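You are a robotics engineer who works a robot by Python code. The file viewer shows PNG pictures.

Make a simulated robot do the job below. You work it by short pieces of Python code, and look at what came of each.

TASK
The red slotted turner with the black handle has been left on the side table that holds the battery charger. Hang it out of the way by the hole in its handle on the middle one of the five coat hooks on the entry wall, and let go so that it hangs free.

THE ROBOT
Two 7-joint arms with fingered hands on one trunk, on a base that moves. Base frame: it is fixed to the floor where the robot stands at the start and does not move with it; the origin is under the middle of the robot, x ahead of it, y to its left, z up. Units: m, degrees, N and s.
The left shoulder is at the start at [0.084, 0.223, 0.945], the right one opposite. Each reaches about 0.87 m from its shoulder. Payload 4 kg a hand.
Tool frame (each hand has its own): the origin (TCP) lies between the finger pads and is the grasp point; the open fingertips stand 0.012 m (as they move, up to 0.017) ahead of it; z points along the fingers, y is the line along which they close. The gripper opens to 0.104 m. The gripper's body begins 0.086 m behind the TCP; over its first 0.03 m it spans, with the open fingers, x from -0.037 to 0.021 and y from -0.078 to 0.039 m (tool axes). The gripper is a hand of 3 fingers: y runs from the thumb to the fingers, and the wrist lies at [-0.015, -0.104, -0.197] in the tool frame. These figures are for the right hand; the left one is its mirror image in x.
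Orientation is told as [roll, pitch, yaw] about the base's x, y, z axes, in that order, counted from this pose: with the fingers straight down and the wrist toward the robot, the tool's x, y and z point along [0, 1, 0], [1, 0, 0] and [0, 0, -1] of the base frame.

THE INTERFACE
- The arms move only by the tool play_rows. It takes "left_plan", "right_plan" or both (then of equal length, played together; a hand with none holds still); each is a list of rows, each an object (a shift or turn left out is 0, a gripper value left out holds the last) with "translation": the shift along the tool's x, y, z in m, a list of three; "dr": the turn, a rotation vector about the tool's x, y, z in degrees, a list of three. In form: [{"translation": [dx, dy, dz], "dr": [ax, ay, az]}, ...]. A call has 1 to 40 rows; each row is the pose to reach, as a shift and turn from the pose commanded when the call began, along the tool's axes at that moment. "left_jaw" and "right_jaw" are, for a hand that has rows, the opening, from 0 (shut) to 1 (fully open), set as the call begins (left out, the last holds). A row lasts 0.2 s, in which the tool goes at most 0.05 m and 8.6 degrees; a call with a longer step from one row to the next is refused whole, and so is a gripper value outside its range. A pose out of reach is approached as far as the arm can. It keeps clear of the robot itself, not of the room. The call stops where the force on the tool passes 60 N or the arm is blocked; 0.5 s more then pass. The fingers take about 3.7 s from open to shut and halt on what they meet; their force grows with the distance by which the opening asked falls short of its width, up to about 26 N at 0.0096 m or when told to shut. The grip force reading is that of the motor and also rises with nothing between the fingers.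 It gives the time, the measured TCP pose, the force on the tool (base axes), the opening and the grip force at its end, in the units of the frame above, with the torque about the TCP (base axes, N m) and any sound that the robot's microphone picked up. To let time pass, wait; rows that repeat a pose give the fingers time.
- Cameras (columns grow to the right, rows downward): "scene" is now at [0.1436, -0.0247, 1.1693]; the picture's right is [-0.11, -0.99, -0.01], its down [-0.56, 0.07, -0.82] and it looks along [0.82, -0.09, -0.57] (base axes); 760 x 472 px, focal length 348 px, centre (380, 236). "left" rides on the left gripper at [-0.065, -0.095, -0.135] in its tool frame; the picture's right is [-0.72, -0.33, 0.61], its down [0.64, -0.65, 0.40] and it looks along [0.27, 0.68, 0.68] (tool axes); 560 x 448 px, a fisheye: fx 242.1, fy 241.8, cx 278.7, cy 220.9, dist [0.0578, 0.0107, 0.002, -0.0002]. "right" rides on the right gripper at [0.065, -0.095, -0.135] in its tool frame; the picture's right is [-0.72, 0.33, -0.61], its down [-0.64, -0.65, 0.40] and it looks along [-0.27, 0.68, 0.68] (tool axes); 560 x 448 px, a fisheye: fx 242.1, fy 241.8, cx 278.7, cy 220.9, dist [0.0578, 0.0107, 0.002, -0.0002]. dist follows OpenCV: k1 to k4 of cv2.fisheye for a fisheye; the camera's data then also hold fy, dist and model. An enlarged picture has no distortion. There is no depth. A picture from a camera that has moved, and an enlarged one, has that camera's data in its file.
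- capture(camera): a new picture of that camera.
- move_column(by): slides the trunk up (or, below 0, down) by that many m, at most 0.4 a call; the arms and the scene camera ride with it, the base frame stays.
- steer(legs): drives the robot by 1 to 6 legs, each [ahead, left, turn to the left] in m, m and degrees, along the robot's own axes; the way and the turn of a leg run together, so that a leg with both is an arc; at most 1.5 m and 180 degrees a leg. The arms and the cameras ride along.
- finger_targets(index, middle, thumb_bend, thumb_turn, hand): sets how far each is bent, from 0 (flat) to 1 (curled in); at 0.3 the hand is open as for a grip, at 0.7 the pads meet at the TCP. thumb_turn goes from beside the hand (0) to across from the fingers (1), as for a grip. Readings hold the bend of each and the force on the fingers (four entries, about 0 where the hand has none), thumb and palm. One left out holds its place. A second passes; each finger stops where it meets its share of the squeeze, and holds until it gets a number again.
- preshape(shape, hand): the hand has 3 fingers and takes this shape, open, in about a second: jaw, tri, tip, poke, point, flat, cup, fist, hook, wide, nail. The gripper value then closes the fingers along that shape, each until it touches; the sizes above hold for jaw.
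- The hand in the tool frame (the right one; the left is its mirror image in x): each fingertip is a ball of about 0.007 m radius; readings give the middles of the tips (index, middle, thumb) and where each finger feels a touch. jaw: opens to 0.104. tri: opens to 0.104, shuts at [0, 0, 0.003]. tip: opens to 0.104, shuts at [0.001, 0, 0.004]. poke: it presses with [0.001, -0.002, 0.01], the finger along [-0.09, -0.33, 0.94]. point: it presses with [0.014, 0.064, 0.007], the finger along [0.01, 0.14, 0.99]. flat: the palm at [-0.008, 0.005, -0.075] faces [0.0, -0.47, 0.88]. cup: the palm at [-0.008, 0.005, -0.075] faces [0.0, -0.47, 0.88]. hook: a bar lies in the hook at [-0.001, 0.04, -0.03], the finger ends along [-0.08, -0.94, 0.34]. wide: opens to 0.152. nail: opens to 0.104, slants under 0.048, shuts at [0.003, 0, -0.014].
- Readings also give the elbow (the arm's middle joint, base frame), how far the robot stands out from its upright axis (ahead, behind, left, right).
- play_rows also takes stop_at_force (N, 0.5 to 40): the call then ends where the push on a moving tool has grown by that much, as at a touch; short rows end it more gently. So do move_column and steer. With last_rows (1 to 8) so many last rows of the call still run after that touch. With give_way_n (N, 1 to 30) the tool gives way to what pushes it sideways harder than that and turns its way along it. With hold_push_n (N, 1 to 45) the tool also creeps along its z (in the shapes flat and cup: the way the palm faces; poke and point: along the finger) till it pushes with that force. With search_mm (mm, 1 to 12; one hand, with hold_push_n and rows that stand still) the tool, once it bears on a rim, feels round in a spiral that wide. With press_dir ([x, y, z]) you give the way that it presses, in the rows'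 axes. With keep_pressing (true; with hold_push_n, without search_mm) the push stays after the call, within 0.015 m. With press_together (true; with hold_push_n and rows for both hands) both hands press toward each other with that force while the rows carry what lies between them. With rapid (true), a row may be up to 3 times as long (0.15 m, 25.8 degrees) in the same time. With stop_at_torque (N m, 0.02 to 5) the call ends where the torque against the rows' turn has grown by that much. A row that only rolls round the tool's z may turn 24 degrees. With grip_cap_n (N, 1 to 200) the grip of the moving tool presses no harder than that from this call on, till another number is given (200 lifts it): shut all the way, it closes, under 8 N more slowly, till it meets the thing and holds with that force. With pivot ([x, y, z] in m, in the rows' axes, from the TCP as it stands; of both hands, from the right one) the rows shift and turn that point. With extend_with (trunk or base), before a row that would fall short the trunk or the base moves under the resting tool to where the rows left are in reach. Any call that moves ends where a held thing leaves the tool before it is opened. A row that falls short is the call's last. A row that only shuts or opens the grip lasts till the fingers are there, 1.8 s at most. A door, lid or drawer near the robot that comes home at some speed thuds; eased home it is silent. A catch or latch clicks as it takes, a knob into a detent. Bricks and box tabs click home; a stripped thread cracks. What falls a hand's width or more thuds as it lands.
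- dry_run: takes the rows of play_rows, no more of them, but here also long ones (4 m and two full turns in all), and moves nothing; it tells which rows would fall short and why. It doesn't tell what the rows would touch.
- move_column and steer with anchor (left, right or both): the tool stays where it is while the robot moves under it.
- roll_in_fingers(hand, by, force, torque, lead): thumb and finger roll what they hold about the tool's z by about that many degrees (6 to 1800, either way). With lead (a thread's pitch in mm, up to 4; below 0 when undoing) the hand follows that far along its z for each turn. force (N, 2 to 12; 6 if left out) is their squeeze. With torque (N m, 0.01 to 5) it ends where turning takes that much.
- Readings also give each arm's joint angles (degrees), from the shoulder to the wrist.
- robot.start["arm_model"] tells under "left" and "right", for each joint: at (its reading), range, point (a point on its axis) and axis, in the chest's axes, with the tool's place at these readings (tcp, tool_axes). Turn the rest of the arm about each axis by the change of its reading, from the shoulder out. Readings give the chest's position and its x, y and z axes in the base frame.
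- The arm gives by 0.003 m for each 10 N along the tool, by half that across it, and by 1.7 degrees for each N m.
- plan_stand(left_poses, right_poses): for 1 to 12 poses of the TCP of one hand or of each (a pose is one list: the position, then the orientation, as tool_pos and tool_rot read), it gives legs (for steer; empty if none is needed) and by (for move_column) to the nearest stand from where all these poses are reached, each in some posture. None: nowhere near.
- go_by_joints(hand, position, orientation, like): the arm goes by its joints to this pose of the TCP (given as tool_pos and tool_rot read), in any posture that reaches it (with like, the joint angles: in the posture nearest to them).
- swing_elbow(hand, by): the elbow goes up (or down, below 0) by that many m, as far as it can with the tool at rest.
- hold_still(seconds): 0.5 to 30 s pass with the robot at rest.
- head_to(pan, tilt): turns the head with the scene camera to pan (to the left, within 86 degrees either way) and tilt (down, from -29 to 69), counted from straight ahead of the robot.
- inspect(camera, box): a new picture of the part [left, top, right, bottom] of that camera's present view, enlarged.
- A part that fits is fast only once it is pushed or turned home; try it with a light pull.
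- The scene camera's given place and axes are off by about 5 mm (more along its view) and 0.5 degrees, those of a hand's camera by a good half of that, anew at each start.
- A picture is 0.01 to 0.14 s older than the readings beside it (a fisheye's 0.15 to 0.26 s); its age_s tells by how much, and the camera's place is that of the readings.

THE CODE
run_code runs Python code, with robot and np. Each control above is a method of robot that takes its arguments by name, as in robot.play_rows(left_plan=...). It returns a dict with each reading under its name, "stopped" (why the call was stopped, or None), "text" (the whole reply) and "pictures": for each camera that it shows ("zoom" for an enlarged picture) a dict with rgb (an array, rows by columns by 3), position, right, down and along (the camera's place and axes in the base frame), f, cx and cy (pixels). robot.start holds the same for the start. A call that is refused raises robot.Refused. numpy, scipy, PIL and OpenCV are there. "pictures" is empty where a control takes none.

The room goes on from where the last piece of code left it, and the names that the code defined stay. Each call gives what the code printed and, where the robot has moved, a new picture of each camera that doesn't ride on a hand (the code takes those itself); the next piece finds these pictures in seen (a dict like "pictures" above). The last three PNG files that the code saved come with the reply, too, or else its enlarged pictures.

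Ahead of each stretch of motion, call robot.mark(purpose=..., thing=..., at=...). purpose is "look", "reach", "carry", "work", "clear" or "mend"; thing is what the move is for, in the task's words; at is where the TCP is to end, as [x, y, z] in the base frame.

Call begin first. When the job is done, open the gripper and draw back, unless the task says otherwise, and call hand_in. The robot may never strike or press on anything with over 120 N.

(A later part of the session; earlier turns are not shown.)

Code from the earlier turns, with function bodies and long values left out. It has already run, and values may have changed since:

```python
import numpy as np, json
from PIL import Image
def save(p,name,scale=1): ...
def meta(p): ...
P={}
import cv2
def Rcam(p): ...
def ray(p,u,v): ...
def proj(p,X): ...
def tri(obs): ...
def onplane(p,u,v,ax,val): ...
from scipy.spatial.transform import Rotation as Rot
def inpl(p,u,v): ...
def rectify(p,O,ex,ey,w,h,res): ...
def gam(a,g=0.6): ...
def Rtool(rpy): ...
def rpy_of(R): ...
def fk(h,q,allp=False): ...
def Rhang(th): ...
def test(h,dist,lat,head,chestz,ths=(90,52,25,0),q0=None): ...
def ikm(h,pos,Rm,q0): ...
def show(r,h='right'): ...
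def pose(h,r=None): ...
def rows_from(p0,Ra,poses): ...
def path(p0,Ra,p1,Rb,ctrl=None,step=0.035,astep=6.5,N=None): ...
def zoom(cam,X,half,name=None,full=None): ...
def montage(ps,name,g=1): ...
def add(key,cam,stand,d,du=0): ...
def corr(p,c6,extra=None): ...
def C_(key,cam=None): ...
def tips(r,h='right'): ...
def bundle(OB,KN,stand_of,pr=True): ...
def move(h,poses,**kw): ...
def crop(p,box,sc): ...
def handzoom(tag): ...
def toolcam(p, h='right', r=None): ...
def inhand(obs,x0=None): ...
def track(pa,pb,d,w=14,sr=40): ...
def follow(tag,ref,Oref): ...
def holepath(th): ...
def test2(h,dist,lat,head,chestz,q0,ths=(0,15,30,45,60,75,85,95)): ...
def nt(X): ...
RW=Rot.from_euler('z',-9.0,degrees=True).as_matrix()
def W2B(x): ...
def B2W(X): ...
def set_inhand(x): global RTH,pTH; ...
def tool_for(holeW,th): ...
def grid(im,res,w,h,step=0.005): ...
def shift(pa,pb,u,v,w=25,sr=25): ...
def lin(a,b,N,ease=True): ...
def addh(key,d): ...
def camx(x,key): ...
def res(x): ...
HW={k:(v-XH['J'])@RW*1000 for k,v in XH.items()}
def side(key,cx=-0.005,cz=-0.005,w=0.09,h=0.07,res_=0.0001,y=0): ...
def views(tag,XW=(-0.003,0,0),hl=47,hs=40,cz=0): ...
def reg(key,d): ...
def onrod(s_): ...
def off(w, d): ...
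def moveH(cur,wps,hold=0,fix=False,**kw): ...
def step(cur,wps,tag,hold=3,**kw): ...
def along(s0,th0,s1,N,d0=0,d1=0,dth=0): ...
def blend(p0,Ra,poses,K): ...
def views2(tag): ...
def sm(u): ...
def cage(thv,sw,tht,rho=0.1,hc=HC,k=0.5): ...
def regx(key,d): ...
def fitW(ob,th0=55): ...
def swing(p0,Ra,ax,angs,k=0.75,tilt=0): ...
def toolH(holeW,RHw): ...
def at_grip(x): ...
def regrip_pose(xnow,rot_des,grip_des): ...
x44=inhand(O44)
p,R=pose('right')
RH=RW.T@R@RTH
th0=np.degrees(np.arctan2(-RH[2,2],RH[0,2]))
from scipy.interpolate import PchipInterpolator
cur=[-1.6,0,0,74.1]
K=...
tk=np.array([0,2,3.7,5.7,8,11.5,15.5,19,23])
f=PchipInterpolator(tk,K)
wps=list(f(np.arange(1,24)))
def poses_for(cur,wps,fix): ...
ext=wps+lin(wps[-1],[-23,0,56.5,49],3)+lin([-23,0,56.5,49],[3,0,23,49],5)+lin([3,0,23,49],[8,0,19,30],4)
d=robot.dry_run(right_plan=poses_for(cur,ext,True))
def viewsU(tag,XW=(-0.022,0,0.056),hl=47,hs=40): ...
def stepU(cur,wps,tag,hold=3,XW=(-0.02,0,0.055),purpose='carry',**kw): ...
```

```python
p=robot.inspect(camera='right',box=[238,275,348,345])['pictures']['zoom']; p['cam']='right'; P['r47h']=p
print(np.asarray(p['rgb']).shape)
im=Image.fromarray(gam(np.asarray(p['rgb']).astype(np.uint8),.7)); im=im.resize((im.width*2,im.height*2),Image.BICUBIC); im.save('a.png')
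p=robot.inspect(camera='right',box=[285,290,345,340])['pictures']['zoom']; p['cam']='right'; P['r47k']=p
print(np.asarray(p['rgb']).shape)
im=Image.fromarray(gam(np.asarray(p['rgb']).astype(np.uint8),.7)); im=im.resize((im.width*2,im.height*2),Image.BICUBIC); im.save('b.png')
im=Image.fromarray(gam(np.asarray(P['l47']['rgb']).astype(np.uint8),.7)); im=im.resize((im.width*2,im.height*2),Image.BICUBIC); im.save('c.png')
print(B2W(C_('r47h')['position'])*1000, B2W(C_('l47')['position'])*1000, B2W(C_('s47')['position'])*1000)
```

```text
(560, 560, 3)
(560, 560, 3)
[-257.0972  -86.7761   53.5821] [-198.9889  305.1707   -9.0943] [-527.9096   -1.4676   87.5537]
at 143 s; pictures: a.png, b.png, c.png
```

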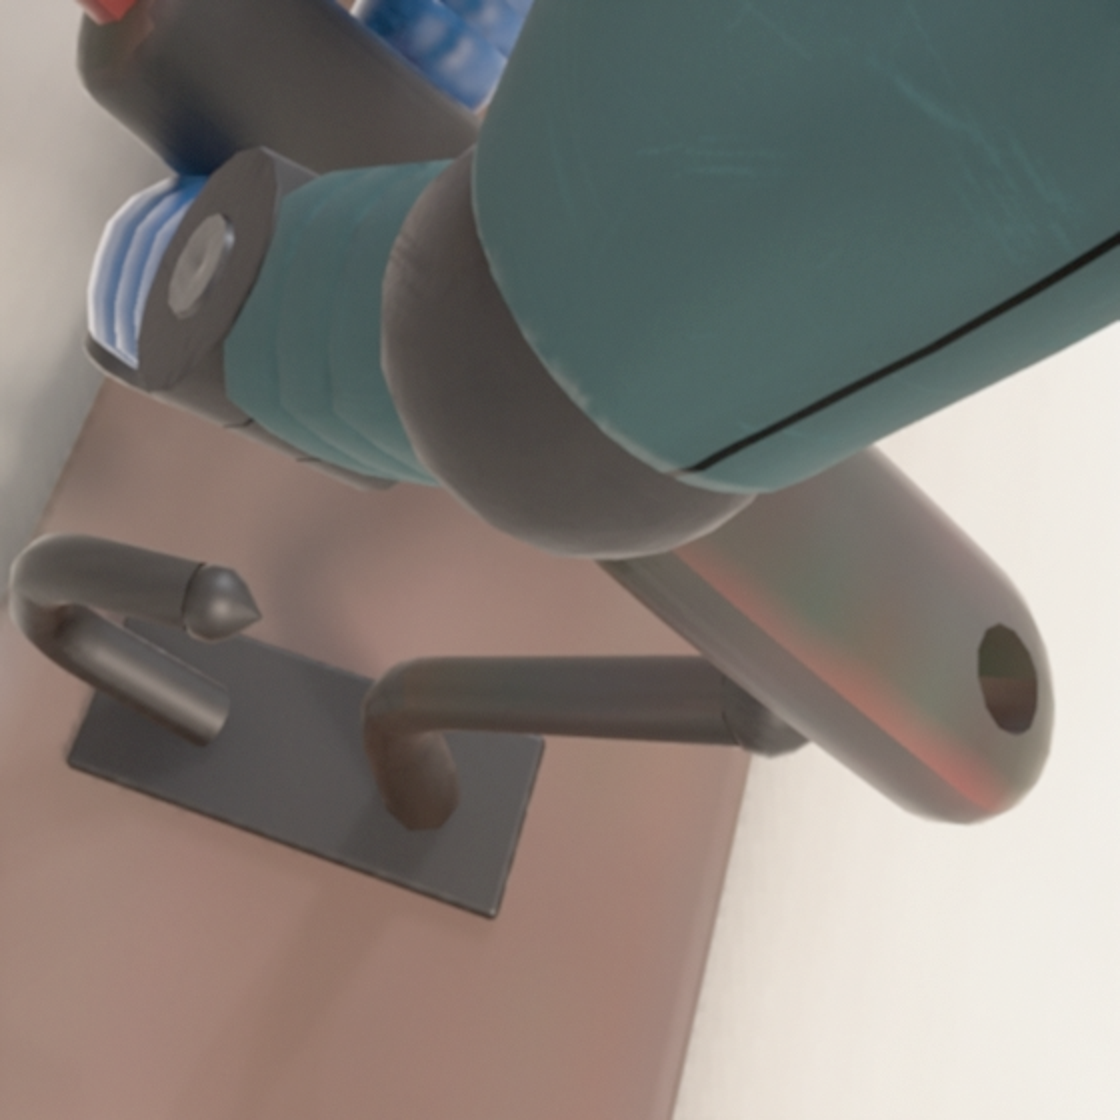

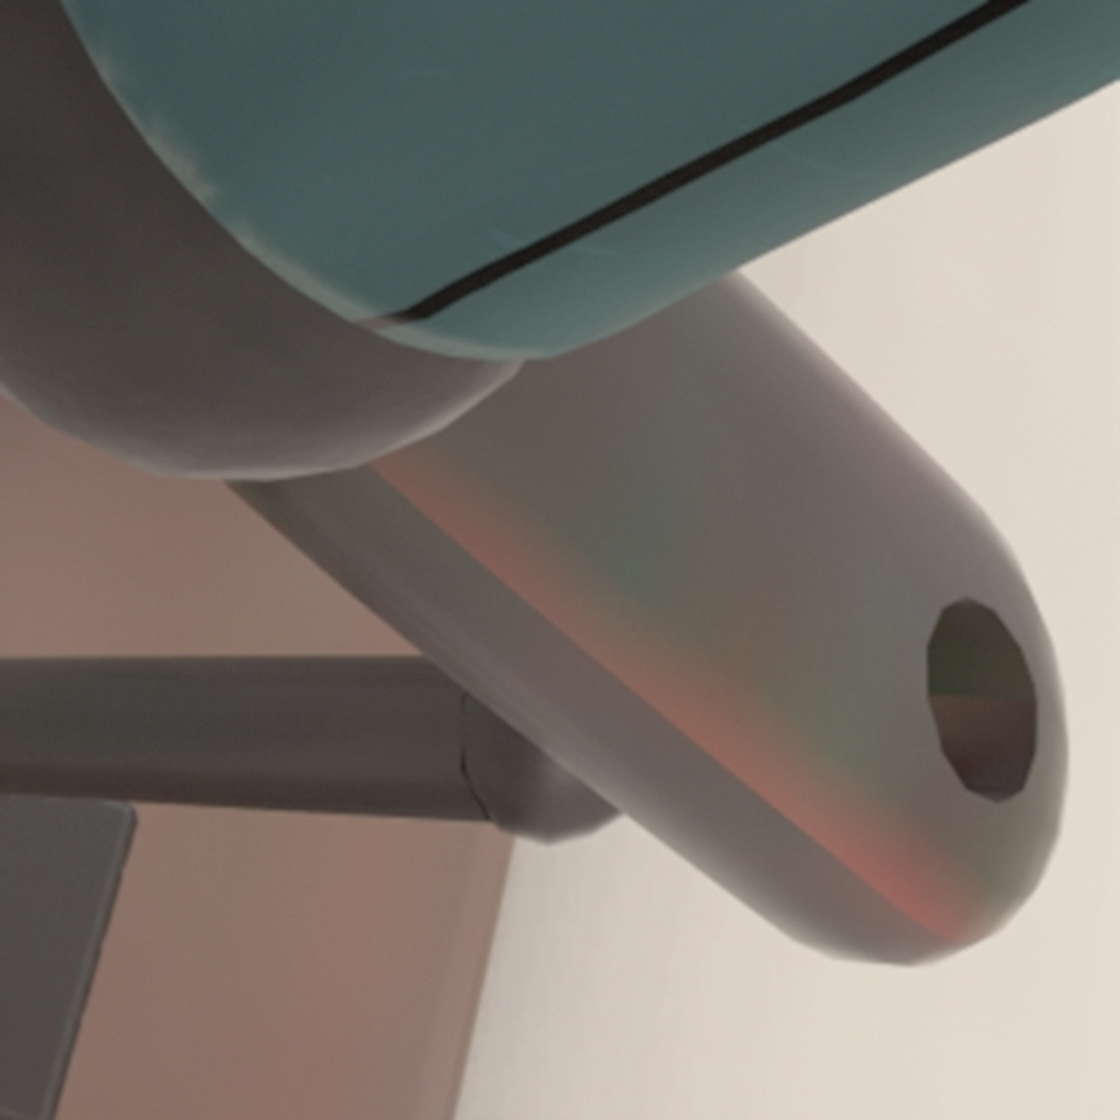

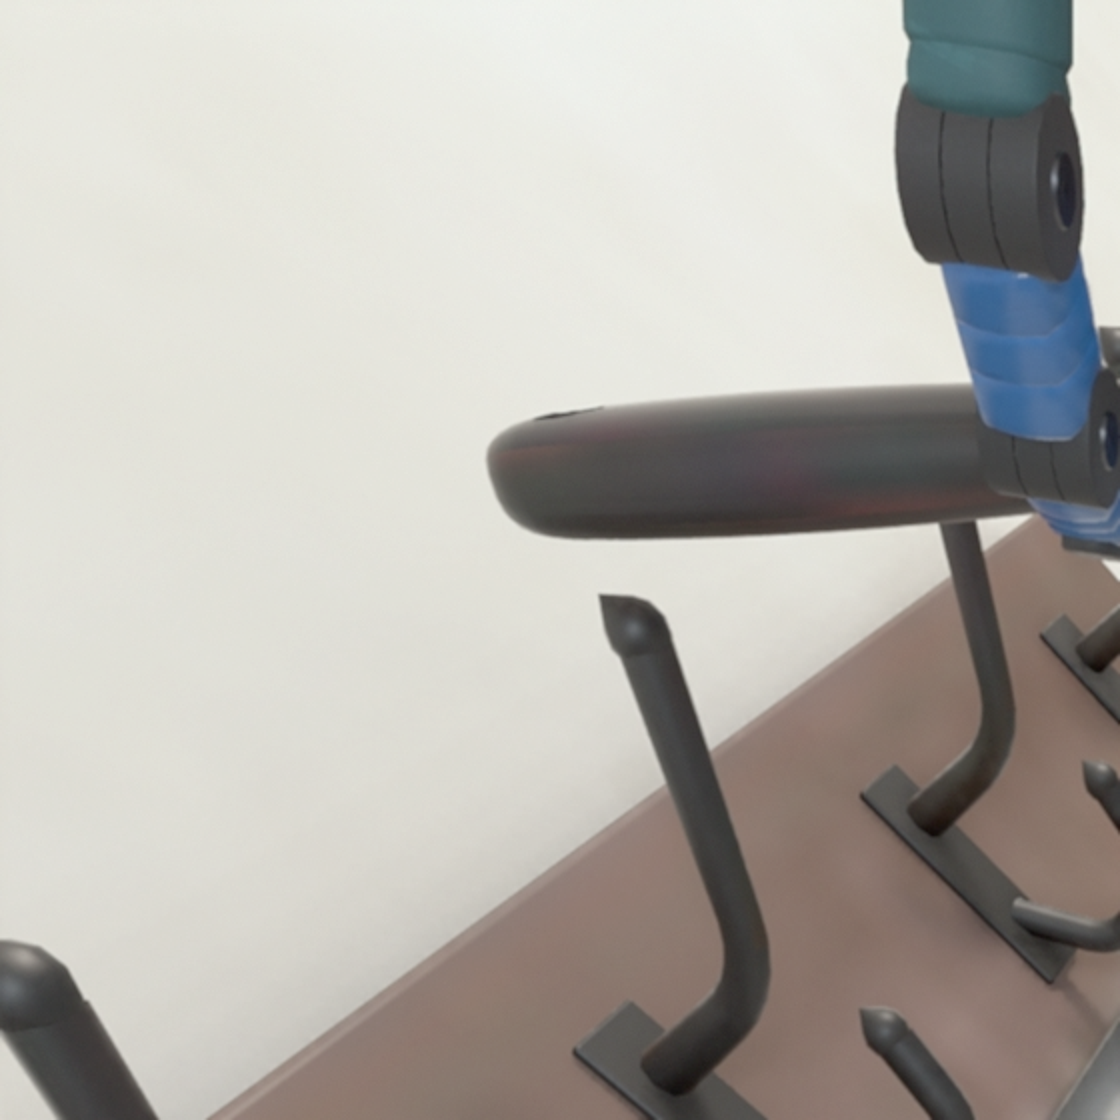

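```python
h2=lambda d:{k:np.array(v)/2 for k,v in d.items()}
HW['UB']=np.array([-22.9,0.1,56.6])
qr=reg('r47h',h2({'J':(262,616),'BR':(68,764),'TR':(496,918),'TL':(545,739),'BL':(124,619),'UB':(768,705)}))
ql=reg('l47',h2({'U':(599,595),'J':(860,1010),'TL':(575,1050),'TR':(630,1001),'UB':(637,627)}))
for k in ['J','BR','TR','TL','BL','UB','U']: print(k,proj(qr,W2B(HW[k]/1000))*2,proj(ql,W2B(HW[k]/1000))*2)
Xb,e=tri([(qr,768/2,705/2),(ql,637/2,627/2)]); print('ball',B2W(Xb)*1000,e)
Xh,e=tri([(qr,1007/2,678/2),(ql,570/2,411/2)]); print('hole top',B2W(Xh)*1000,e)
def onY(q,u,v,y=0):
    o,d=ray(q,u,v); o=B2W(o)*1000; d=RW.T@d; return o+d*(y-o[1])/d[1]
for uv in [(720,700),(470,695),(1007,678)]: print('r',uv,onY(qr,uv[0]/2,uv[1]/2))
for uv in [(655,670),(728,880),(570,411)]: print('l',uv,onY(ql,uv[0]/2,uv[1]/2))
# sizes
fr=P['r47k']['f']*2; dh=np.linalg.norm(Xh-qr['position']); db=np.linalg.norm(Xb-qr['position'])
print('hole dia',np.hypot(997-967,802-598)/fr*dh*1000,'rod',(820-657)/fr*db*1000,'ball r',(845-742)/fr*db*1000)
montage([P['r47n'],P['r47b']],'c.png',.75)
O47={'r47n':{'hole':(488.5,418),'nF':(190,146),'nN':(167,181)},'r47b':{'s1L':(229,303),'s1R':(360,428),'s4L':(80,309),'s4R':(276,463),'sJ':(364,481)}}
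x47=inhand(O47); print(at_grip(x47))
p,R=pose('right'); print('hole top in tool by tri',R.T@(Xh-(np.array(qr['position'])-np.array(C_('r47h')['position']))-p))
```

```text
J [261.4569 621.5785] [ 861.2214 1007.4308]
BR [ 64.8616 768.799 ] [ 877.9585 1223.7841]
TR [493.089  919.3328] [ 629.0099 1001.0051]
TL [541.3631 740.2091] [ 573.5908 1051.3222]
BL [132.4099 607.9627] [ 839.8394 1270.826 ]
UB [769.8818 702.6216] [636.643 629.213]
U [832.0521 722.4051] [600.346  593.7799]
ball [-23.0486  -0.2104  56.616 ] [0.0002, 0.0002]
hole top [-41.8335   1.7364  76.6353] [0.0003, 0.0003]
r (720, 700) [-19.7543   0.      51.7385]
r (470, 695) [ 1.5642  0.     24.8448]
r (1007, 678) [-46.1557   0.      76.4449]
l (655, 670) [-19.9081   0.      51.8387]
l (728, 880) [-0.4941  0.     27.5626]
l (570, 411) [-40.9067  -0.      76.8473]
hole dia 11.847774934156366 rod 9.988947694839167 ball r 6.312034432935179
rot [-1.7968  5.9843 -3.0143] hole [-0.0946  0.0052  0.0085] rms 1.1087317035928907
[-2.9479  0.2726  1.9308]
hole top in tool by tri [-0.0919  0.0059  0.0063]
at 143 s; pictures: c.png
```

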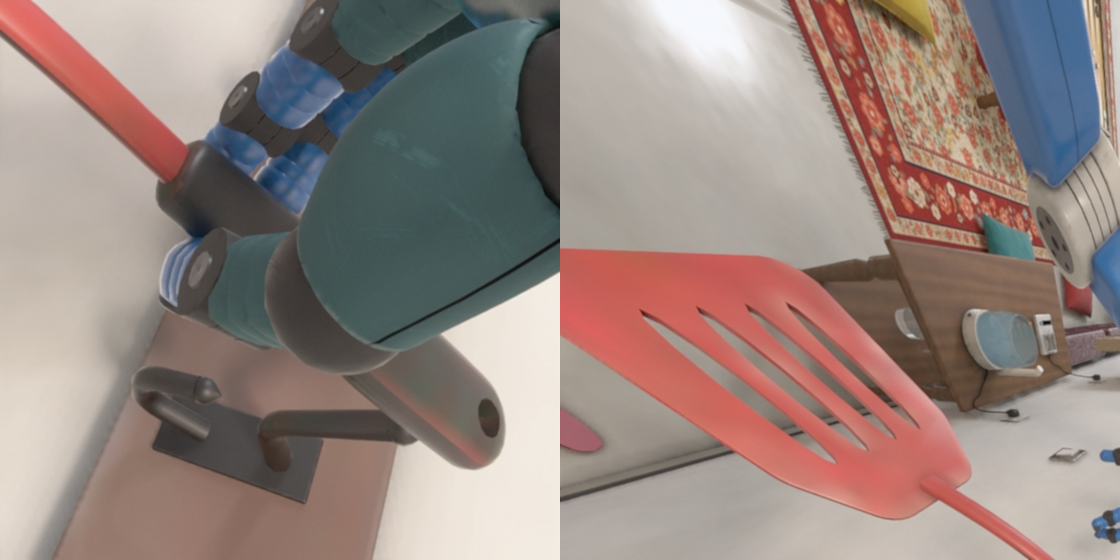

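```python
print(P['r47k']['f'],P['r47h']['f'],dh,db,B2W(qr['position'])*1000)
qr=reg('r47h',h2({'J':(262,616),'BR':(68,764),'TR':(496,918),'TL':(545,739),'UB':(768,705)}))
for k in ['J','BR','TR','TL','BL','UB','U']: print(k,proj(qr,W2B(HW[k]/1000))*2)
print(B2W(qr['position'])*1000)
Xb,e=tri([(qr,768/2,705/2),(ql,637/2,627/2)]); print('ball',B2W(Xb)*1000,e)
Xh,e=tri([(qr,1007/2,678/2),(ql,570/2,411/2)]); print('hole top',B2W(Xh)*1000,e)
for uv in [(720,700),(470,695),(1007,678)]: print('r',uv,onY(qr,uv[0]/2,uv[1]/2))
o,d=ray(P['r47k'],967/2,598/2); o,d2=ray(P['r47k'],997/2,802/2); print(proj(P['r47h'],o+d)*2,proj(P['r47h'],o+d2)*2)
```

```text
2051.1 1122.5 0.23570968453679114 0.25139055971637564 [-258.3784  -88.5882   54.079 ]
J [263.3206 618.572 ]
BR [ 67.3775 763.5243]
TR [493.9272 917.3543]
TL [543.4486 738.6757]
BL [135.7868 603.4285]
UB [770.3718 703.9049]
U [832.5014 724.1903]
[-258.5218  -87.8676   54.8907]
ball [-23.1031  -0.1188  56.5704] [0.0002, 0.0002]
hole top [-41.9632   1.9898  76.5519] [0.0003, 0.0003]
r (720, 700) [-19.9239   0.      51.6677]
r (470, 695) [ 2.1439  0.     24.6947]
r (1007, 678) [-46.9111   0.      76.3038]
[999.2079 623.3858] [1015.6307  735.0281]
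at 143 s; pictures: none, as the robot has not moved
```

```python
set_inhand(x47)
def th_now():
    p,R=pose('right'); RH=RW.T@R@RTH; return np.degrees(np.arctan2(-RH[2,2],RH[0,2]))
p,R=pose('right'); print('by arm now',(B2W(p+R@pTH)*1000).round(1),th_now())
cur=[-37.8,2.0,71.9,th_now()]
wps=[[-35.4,1.2,70.2,49.2],[-32.6,0.4,67.5,49.6],[-30.2,0,64.8,49.9],[-28.6,0,62.8,50],[-27.7,0,61.7,50]]
r=stepU(cur,wps,'48',hold=3,stop_at_force=1.5)
```

```text
by arm now [-33.1   2.7  72.1] 49.300380346760456
orientation off by [-0.8   0.    0.89]
t 145.2 stopped: None
   tool_pos [0.7795, -1.4613, 1.6947]
   tool_rot [-47.6, 0.0, 78.5]
   force [-0.9, 0.5, -1.3]
   moment [0.01, -0.03, 0.03]
   gripper_width 0.0107
   grip_force 16.3
   finger forces [10.6, 4.6, 0.1, 0.0, 16.2, 0.0]
   fingertips [[0.0056, 0.0089, 0.0042], [-0.0106, 0.0122, 0.0031], [0.0014, -0.0164, 0.0035]]
   joint angles [92.4, 37.9, -25.6, 96.8, 70.6, -89.4, -31.3]
   elbow [0.5395, -1.7392, 1.6063]
   {"right joints allow a turn about the tool's z of": [100.0, -140.0], 'trunk travel left (down, up)': [-0.931, 0.009], 'robot x, y, heading': [0.1964, -1.3843, -8.3], 'stands out': [0.641, 0.334, 0.505, 0.377], 'chest position': [0.2171, -1.3846, 1.5181], 'head pan, tilt': [0.1, 16.1]}
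   {'right_mean force': [-0.07, -0.12, -0.71], 'right_touch': [[0.006, 0.0073, 0.0004], [-0.0109, 0.0082, 0.0028], [0.001, -0.0125, 0.0038]], "right joints allow a turn about the tool's z of": [100.0, -140.0]}
hole by arm [-22.    1.4  60.3] theta 50.4 asked [-27.7   0.   61.7  50. ]
contact force in W [-0.0504 -0.1295  0.07  ] in H (x to blade, z along hole) [-0.003  -0.1297 -0.0859] moment [ 0.0146 -0.0281  0.03  ]
at 145 s; pictures: scene, a.png, b.png, c.png
```

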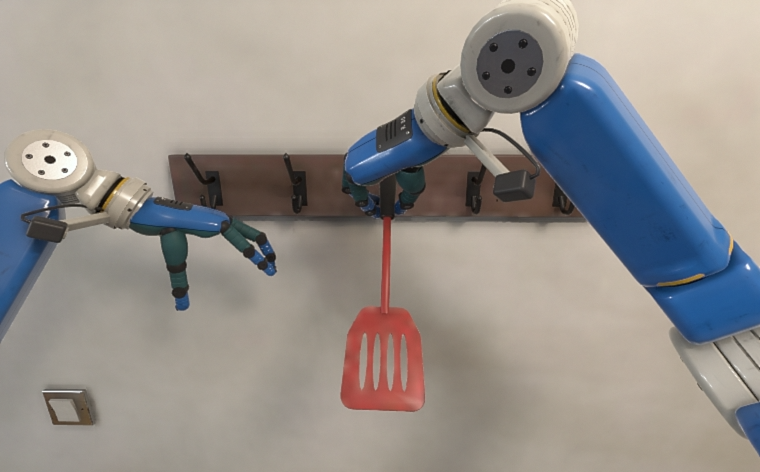

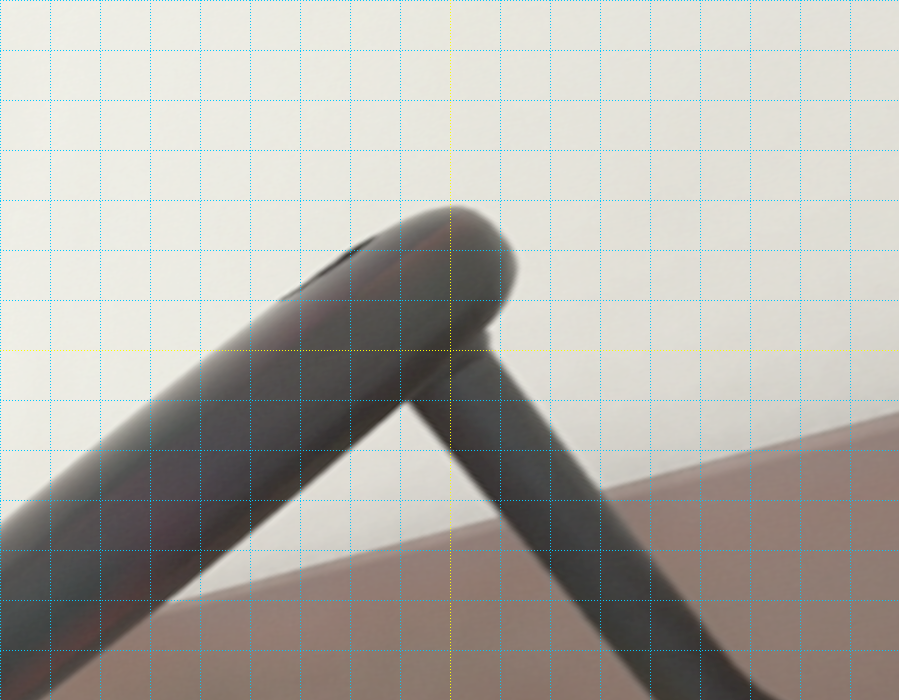

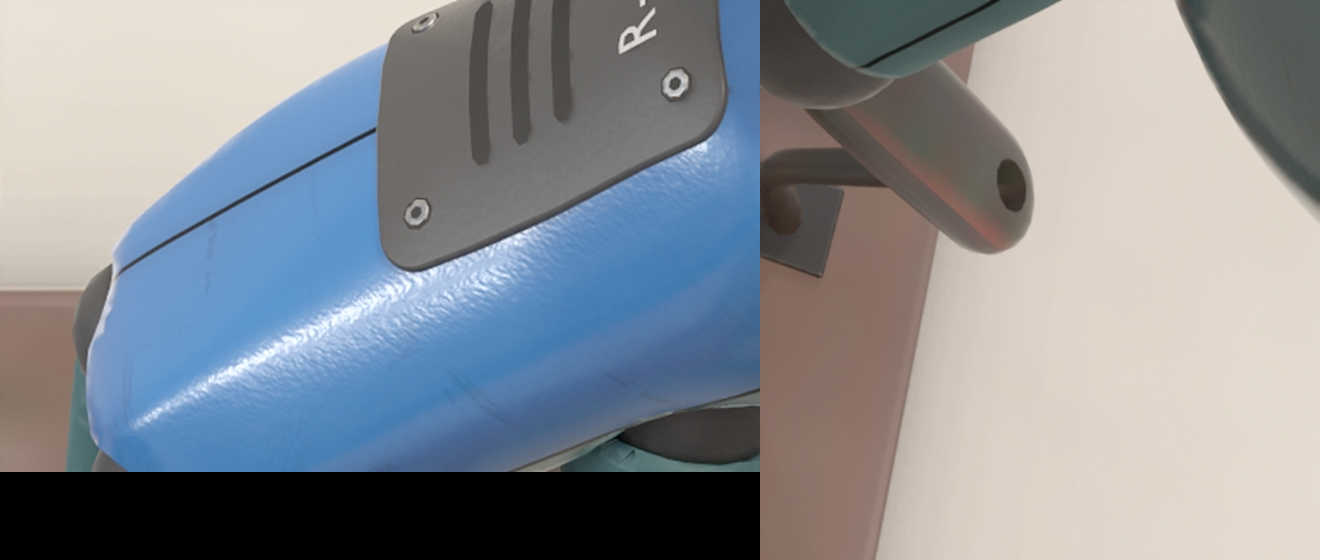

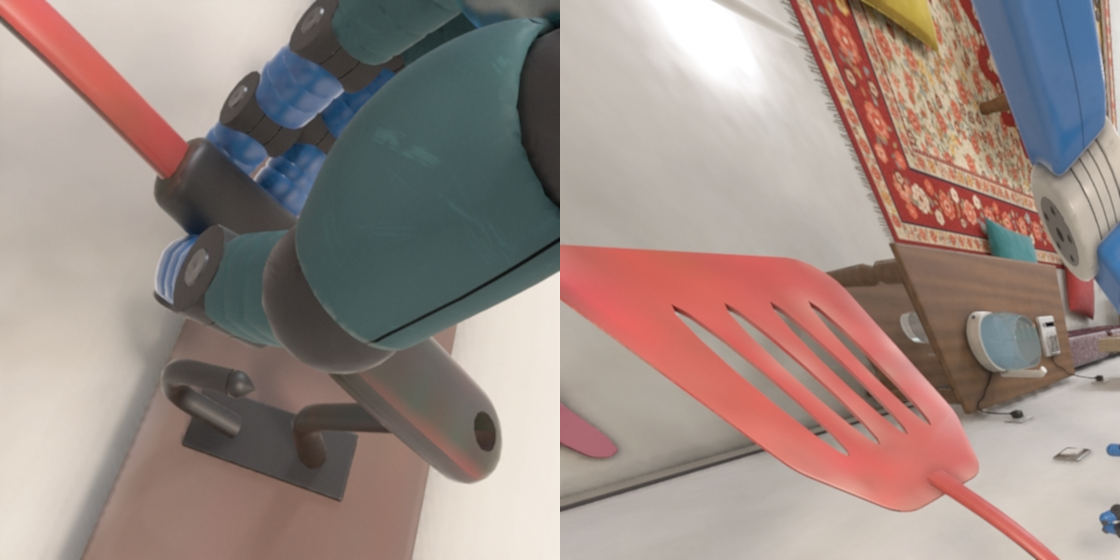

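```python
def l_from_rect(key,px,py,cx=-0.02,cz=0.055):
    return proj(C_(key),W2B([cx+(px-450)*1e-4,0,cz+(350-py)*1e-4]))
def lreg(key):
    # register the left view by matching the static hook region against view 47
    A=rectify(ql,W2B([0.02,0,0.02]),RW[:,0],[0,0,-1],0.06,0.03,0.0001).mean(2).astype(np.float32)
    B=rectify(C_(key),W2B([0.02,0,0.02]),RW[:,0],[0,0,-1],0.07,0.04,0.0001).mean(2).astype(np.float32)
    m=cv2.matchTemplate(B,A,cv2.TM_CCOEFF_NORMED); _,v,_,loc=cv2.minMaxLoc(m)
    off=np.array([loc[0]-50,0,-(loc[1]-50)])*1e-4
    q=dict(C_(key)); q['position']=np.array(q['position'])-RW@off; print('left offset',off*1000,round(v,3)); return q
def holefix(tag,rp,hole,lp,th,cx=-0.02,cz=0.055):
    q1=reg('r'+tag+'n',{k:np.array(v) for k,v in rp.items()}); q2=lreg('l'+tag)
    print({k:(proj(q1,W2B(HW[k]/1000))-v).round(1) for k,v in rp.items()})
    X,e=tri([(q1,*hole),(q2,*l_from_rect('l'+tag,*lp,cx,cz))]); top=B2W(X)*1000
    mid=top+6.2*np.array([np.cos(np.radians(th)),0,-np.sin(np.radians(th))])
    a=np.radians(51); d=mid-[-23.3,0,56.3]
    print('top',top.round(2),e,'mid',mid.round(2),'along',round(d@[np.cos(a),0,-np.sin(a)],2),'perp(up)',round(d@[np.sin(a),0,np.cos(a)],2)); return mid
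holefix('47',{'J':(221,395),'TR':(304,502),'TL':(322,438),'BR':(152,448)},(488.5,418),(255,142),49.3)
m48=holefix('48',{'J':(253,387),'TR':(343,499),'TL':(357,434),'BR':(183,444)},(484.5,432),(328,268),51)
O48={'r48n':{'hole':(484.5,432),'nF':(189,143),'nN':(166,178)},'r48b':{'s1L':(250,301),'s1R':(373,420),'s4L':(112,305),'s4R':(289,455),'sJ':(371,477)}}
x48=inhand(O48); print(at_grip(x48))
im=Image.fromarray(gam(np.asarray(P['r48n']['rgb']).astype(np.uint8),.7)).crop((140,320,540,540)).resize((1200,660),Image.BICUBIC); im.save('a.png')
```

```text
left offset [ 0.7  0.  -1.3] 1.0
{'J': array([0.8, 0.3]), 'TR': array([0.2, 0.1]), 'TL': array([-0.2,  0.1]), 'BR': array([-0.8, -0.6])}
top [-41.15   1.8   76.75] [0.0002, 0.0002] mid [-37.11   1.8   72.05] along -20.93 perp(up) -0.82
left offset [ 1.   0.  -1.4] 0.998
{'J': array([2.6, 0.9]), 'TR': array([-1.7,  0.3]), 'TL': array([ 0.7, -0.8]), 'BR': array([-1.6, -0.4])}
top [-30.92  -4.17  65.58] [0.0, 0.0] mid [-27.02  -4.17  60.76] along -5.81 perp(up) -0.08
rot [-4.3378  6.2058 -0.6924] hole [-0.0942  0.0012  0.0088] rms 1.72898738580605
[-2.4534 -0.0456  1.9201]
at 145 s; pictures: a.png
```

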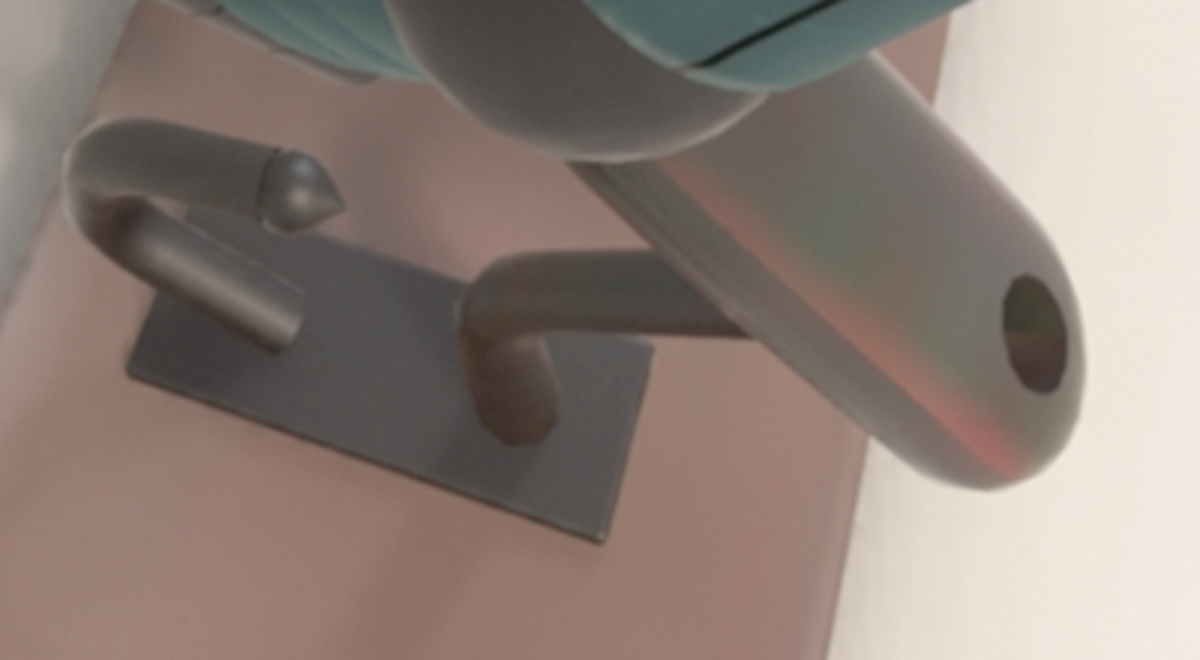

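```python
m48=holefix('48',{'J':(254.7,389),'TR':(341,501.7),'TL':(358,435.7),'BR':(182.3,444.3)},(485,431.3),(328,268),51)
set_inhand(x48)
def onU(s,y=0,n=0,th=50.5,a=51):
    a=np.radians(a); return [-23.3+s*np.cos(a)+n*np.sin(a),y,56.3-s*np.sin(a)+n*np.cos(a),th]
cur=[m48[0],m48[1]+0.3,m48[2],th_now()]; print(cur)
wps=[onU(-6,-1.8),onU(-5.3,-0.5),onU(-4.2,0),onU(-3,0)]
r=stepU(cur,wps,'49',hold=3,stop_at_force=1.5)
def crop(tag,box=(140,320,540,540)): return np.asarray(Image.fromarray(gam(np.asarray(P['r'+tag+'n']['rgb']).astype(np.uint8),.7)).crop(box).resize((1200,660),Image.BICUBIC))
montage([crop('49')],'b.png')
```

```text
left offset [ 1.   0.  -1.4] 0.998
{'J': array([1.2, 0.5]), 'TR': array([ 0.1, -0.4]), 'TL': array([-0.3, -0.6]), 'BR': array([-1.1,  0.4])}
top [-31.35  -3.38  65.37] [0.0, 0.0] mid [-27.45  -3.38  60.55] along -5.91 perp(up) -0.55
[np.float64(-27.44695106001528), np.float64(-3.0849616192086597), np.float64(60.550543242770516), np.float64(50.531947941373524)]
orientation off by [2.61 0.02 1.03]
t 146.8 stopped: None
   tool_pos [0.7807, -1.4585, 1.6943]
   tool_rot [-47.6, 0.0, 78.5]
   force [0.1, 1.2, -0.3]
   moment [-0.02, 0.0, -0.05]
   gripper_width 0.0107
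   grip_force 15.8
   finger forces [10.4, 4.7, 0.0, 0.1, 16.3, 0.0]
   fingertips [[0.0056, 0.0089, 0.0042], [-0.0106, 0.0122, 0.0031], [0.0014, -0.0164, 0.0035]]
   joint angles [92.4, 37.6, -25.9, 96.4, 70.2, -89.1, -31.4]
   elbow [0.5412, -1.7405, 1.6054]
   {"right joints allow a turn about the tool's z of": [100.0, -140.0], 'trunk travel left (down, up)': [-0.931, 0.009], 'robot x, y, heading': [0.1964, -1.3843, -8.3], 'stands out': [0.641, 0.334, 0.505, 0.375], 'chest position': [0.2171, -1.3845, 1.5181], 'head pan, tilt': [0.1, 16.1]}
   {'right_mean force': [-0.02, -0.19, -0.62], 'right_touch': [[0.0061, 0.0063, 0.0008], [-0.0111, 0.0081, 0.0033], [0.0003, -0.0124, 0.0023]], "right joints allow a turn about the tool's z of": [100.0, -140.0]}
hole by arm [-21.5   0.7  59.3] theta 50.5 asked [-25.2   0.   58.6  50.5]
contact force in W [ 0.01   -0.1908  0.16  ] in H (x to blade, z along hole) [-0.1122 -0.1835 -0.1259] moment [-0.0198 -0.0031 -0.05  ]
at 147 s; pictures: scene, a.png, c.png, b.png
```

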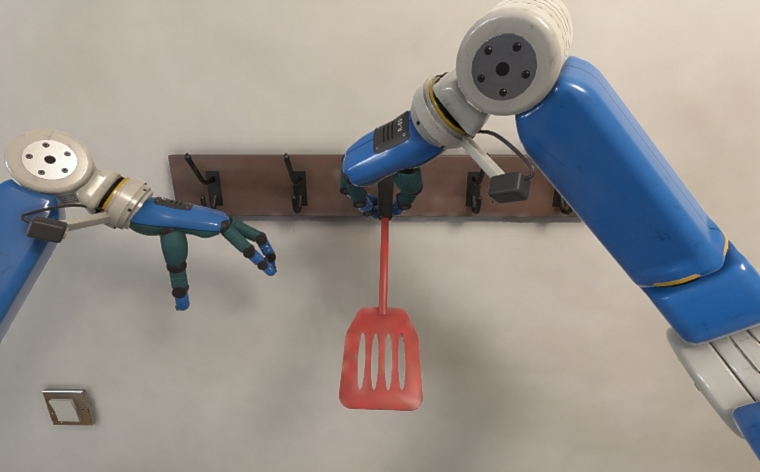

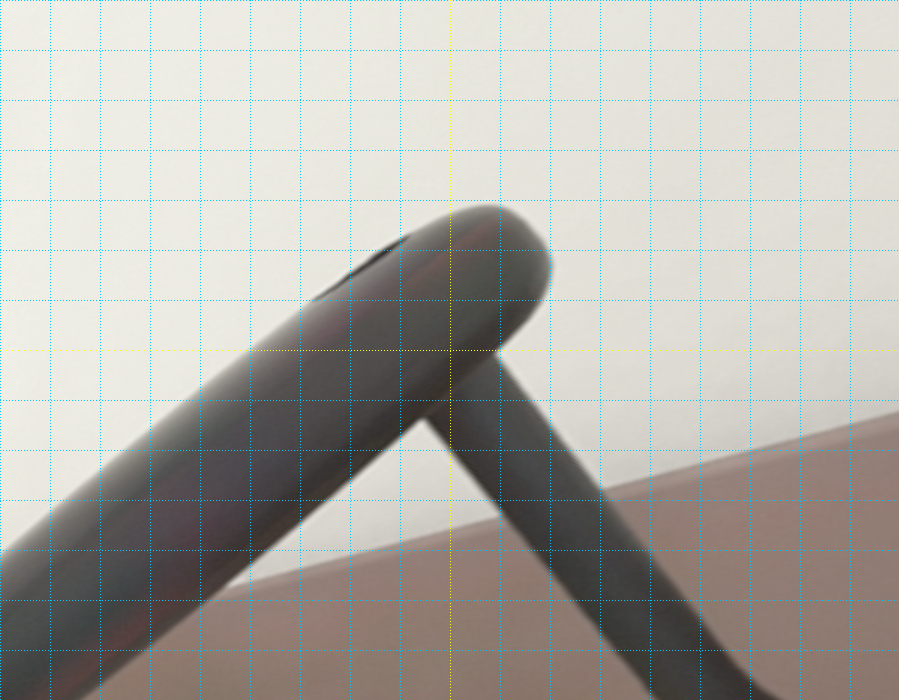

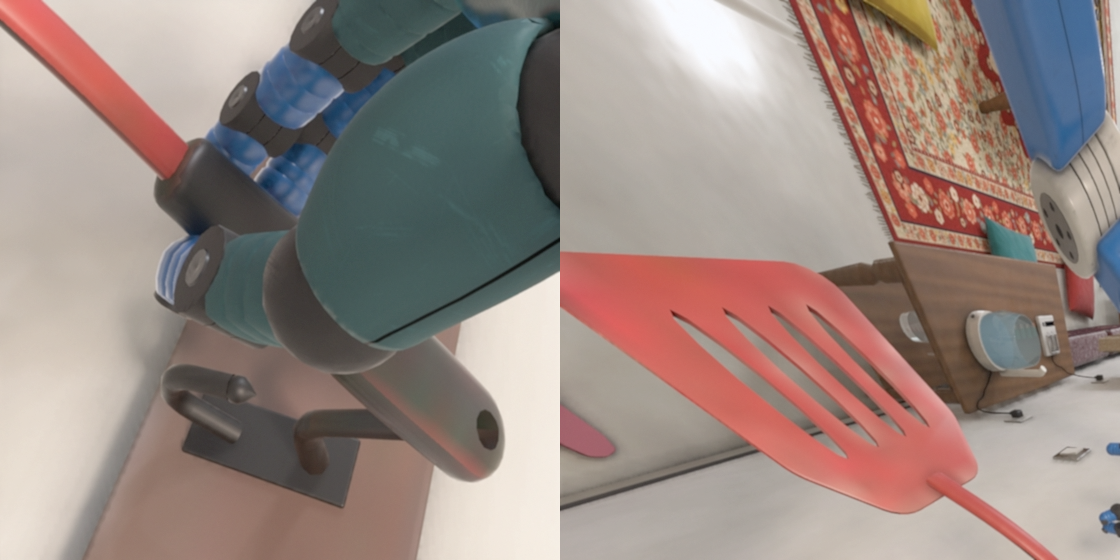

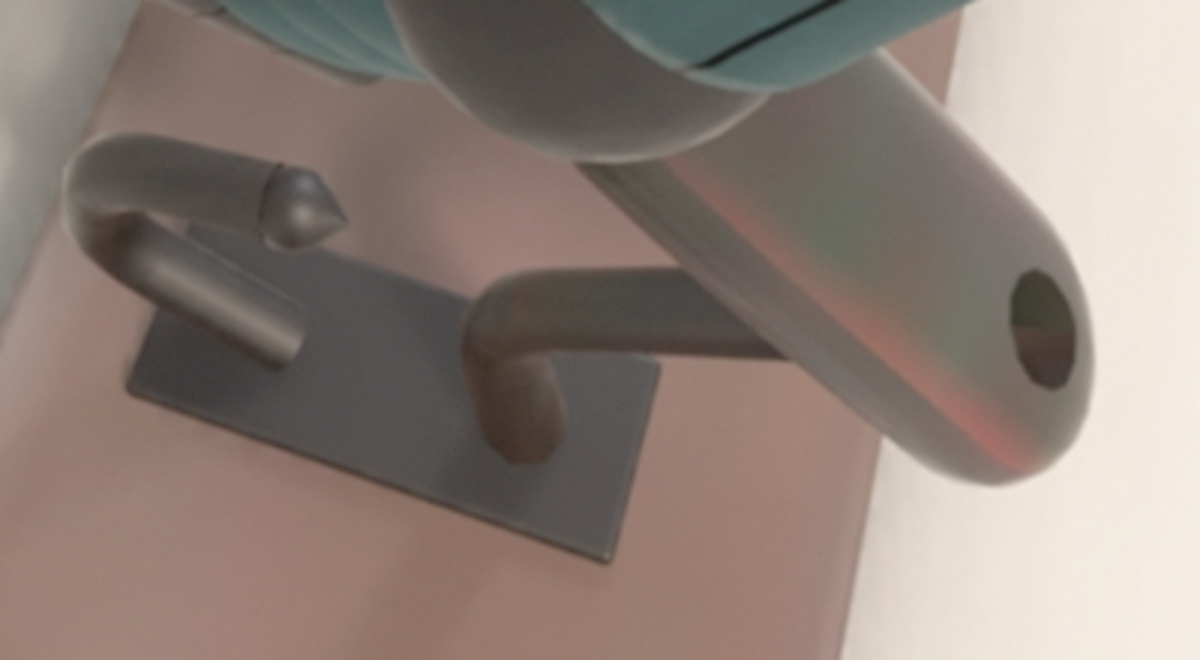

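```python
def cp(d): return {k:(140+v[0]/3,320+v[1]/3) for k,v in d.items()}
def cq(v): return (140+v[0]/3,320+v[1]/3)
m49=holefix('49',cp({'J':(349,220),'TR':(610,564),'TL':(661,366),'BR':(126,389)}),cq((1043,330)),(361,268),51)
O49={'r49n':{'hole':cq((1043,330)),'nF':(189,144),'nN':(166,179)},'r49b':{'s1L':(247,305),'s1R':(369,424),'s4L':(110,312),'s4R':(287,459),'sJ':(368,479)}}
x49=inhand(O49); print(at_grip(x49))
montage([side('l47',-0.005,0.04,0.1,0.07),],'a.png')
```

```text
left offset [ 1.1  0.  -1.4] 0.997
{'J': array([0.8, 1.2]), 'TR': array([ 0. , -0.1]), 'TL': array([-0.1, -1.5]), 'BR': array([-0.8,  0.2])}
top [-29.54  -0.81  64.63] [0.0002, 0.0002] mid [-25.64  -0.81  59.81] along -4.2 perp(up) 0.39
rot [-4.3649  5.6457 -1.075 ] hole [-0.0944  0.0018  0.0079] rms 1.567749168089502
[-2.5433 -0.0865  1.8814]
at 147 s; pictures: a.png
```

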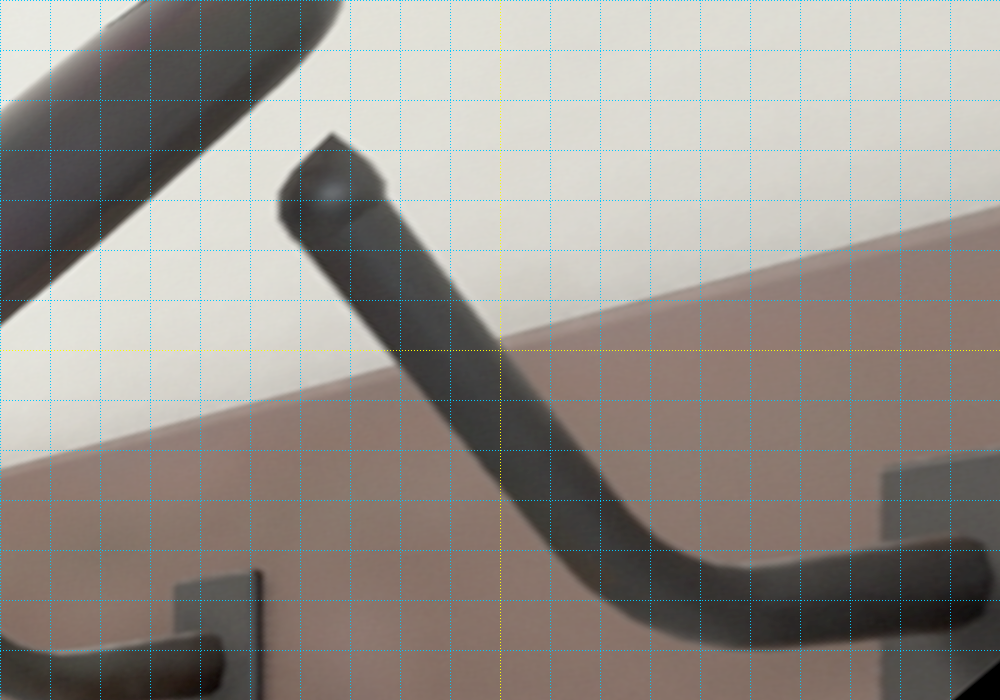

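```python
set_inhand(x49)
cur=[m49[0],m49[1],m49[2],th_now()]; print(cur)
wps=[onU(-3.4,-0.2,th=50),onU(-2.3,0,th=50),onU(-1.2,0,th=50)]
r=stepU(cur,wps,'50',hold=3,stop_at_force=1.5)
montage([crop('50')],'b.png')
```

```text
[np.float64(-25.63565129833404), np.float64(-0.8119461336459439), np.float64(59.80690287823384), np.float64(49.98647812942463)]
orientation off by [2.34 0.01 1.34]
t 148.4 stopped: None
   tool_pos [0.782, -1.4588, 1.6907]
   tool_rot [-47.6, 0.0, 78.5]
   force [-1.0, -0.3, -0.8]
   moment [0.01, -0.04, -0.04]
   gripper_width 0.0109
   grip_force 16.2
   finger forces [10.6, 3.6, 0.1, 0.0, 16.1, 0.0]
   fingertips [[0.0056, 0.0089, 0.0042], [-0.0111, 0.0128, 0.0038], [-0.0002, -0.0171, 0.003]]
   joint angles [92.0, 37.5, -26.1, 96.6, 69.9, -88.8, -31.4]
   elbow [0.5446, -1.7419, 1.6042]
   {"right joints allow a turn about the tool's z of": [100.0, -140.0], 'trunk travel left (down, up)': [-0.931, 0.009], 'robot x, y, heading': [0.1964, -1.3843, -8.4], 'stands out': [0.641, 0.334, 0.504, 0.376], 'chest position': [0.2169, -1.3848, 1.5181], 'head pan, tilt': [0.1, 16.1]}
   {'right_mean force': [-0.34, -0.07, -1.27], 'right_touch': [[0.0059, 0.007, 0.0003], [-0.011, 0.0085, 0.0032], [0.0007, -0.0129, 0.003]], "right joints allow a turn about the tool's z of": [100.0, -140.0]}
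hole by arm [-20.7   1.2  56.5] theta 50.0 asked [-24.1   0.   57.2  50. ]
contact force in W [-0.3249 -0.1223 -0.49  ] in H (x to blade, z along hole) [ 0.5628 -0.1346  0.1606] moment [ 0.0161 -0.0379 -0.04  ]
at 148 s; pictures: scene, a.png, c.png, b.png
```

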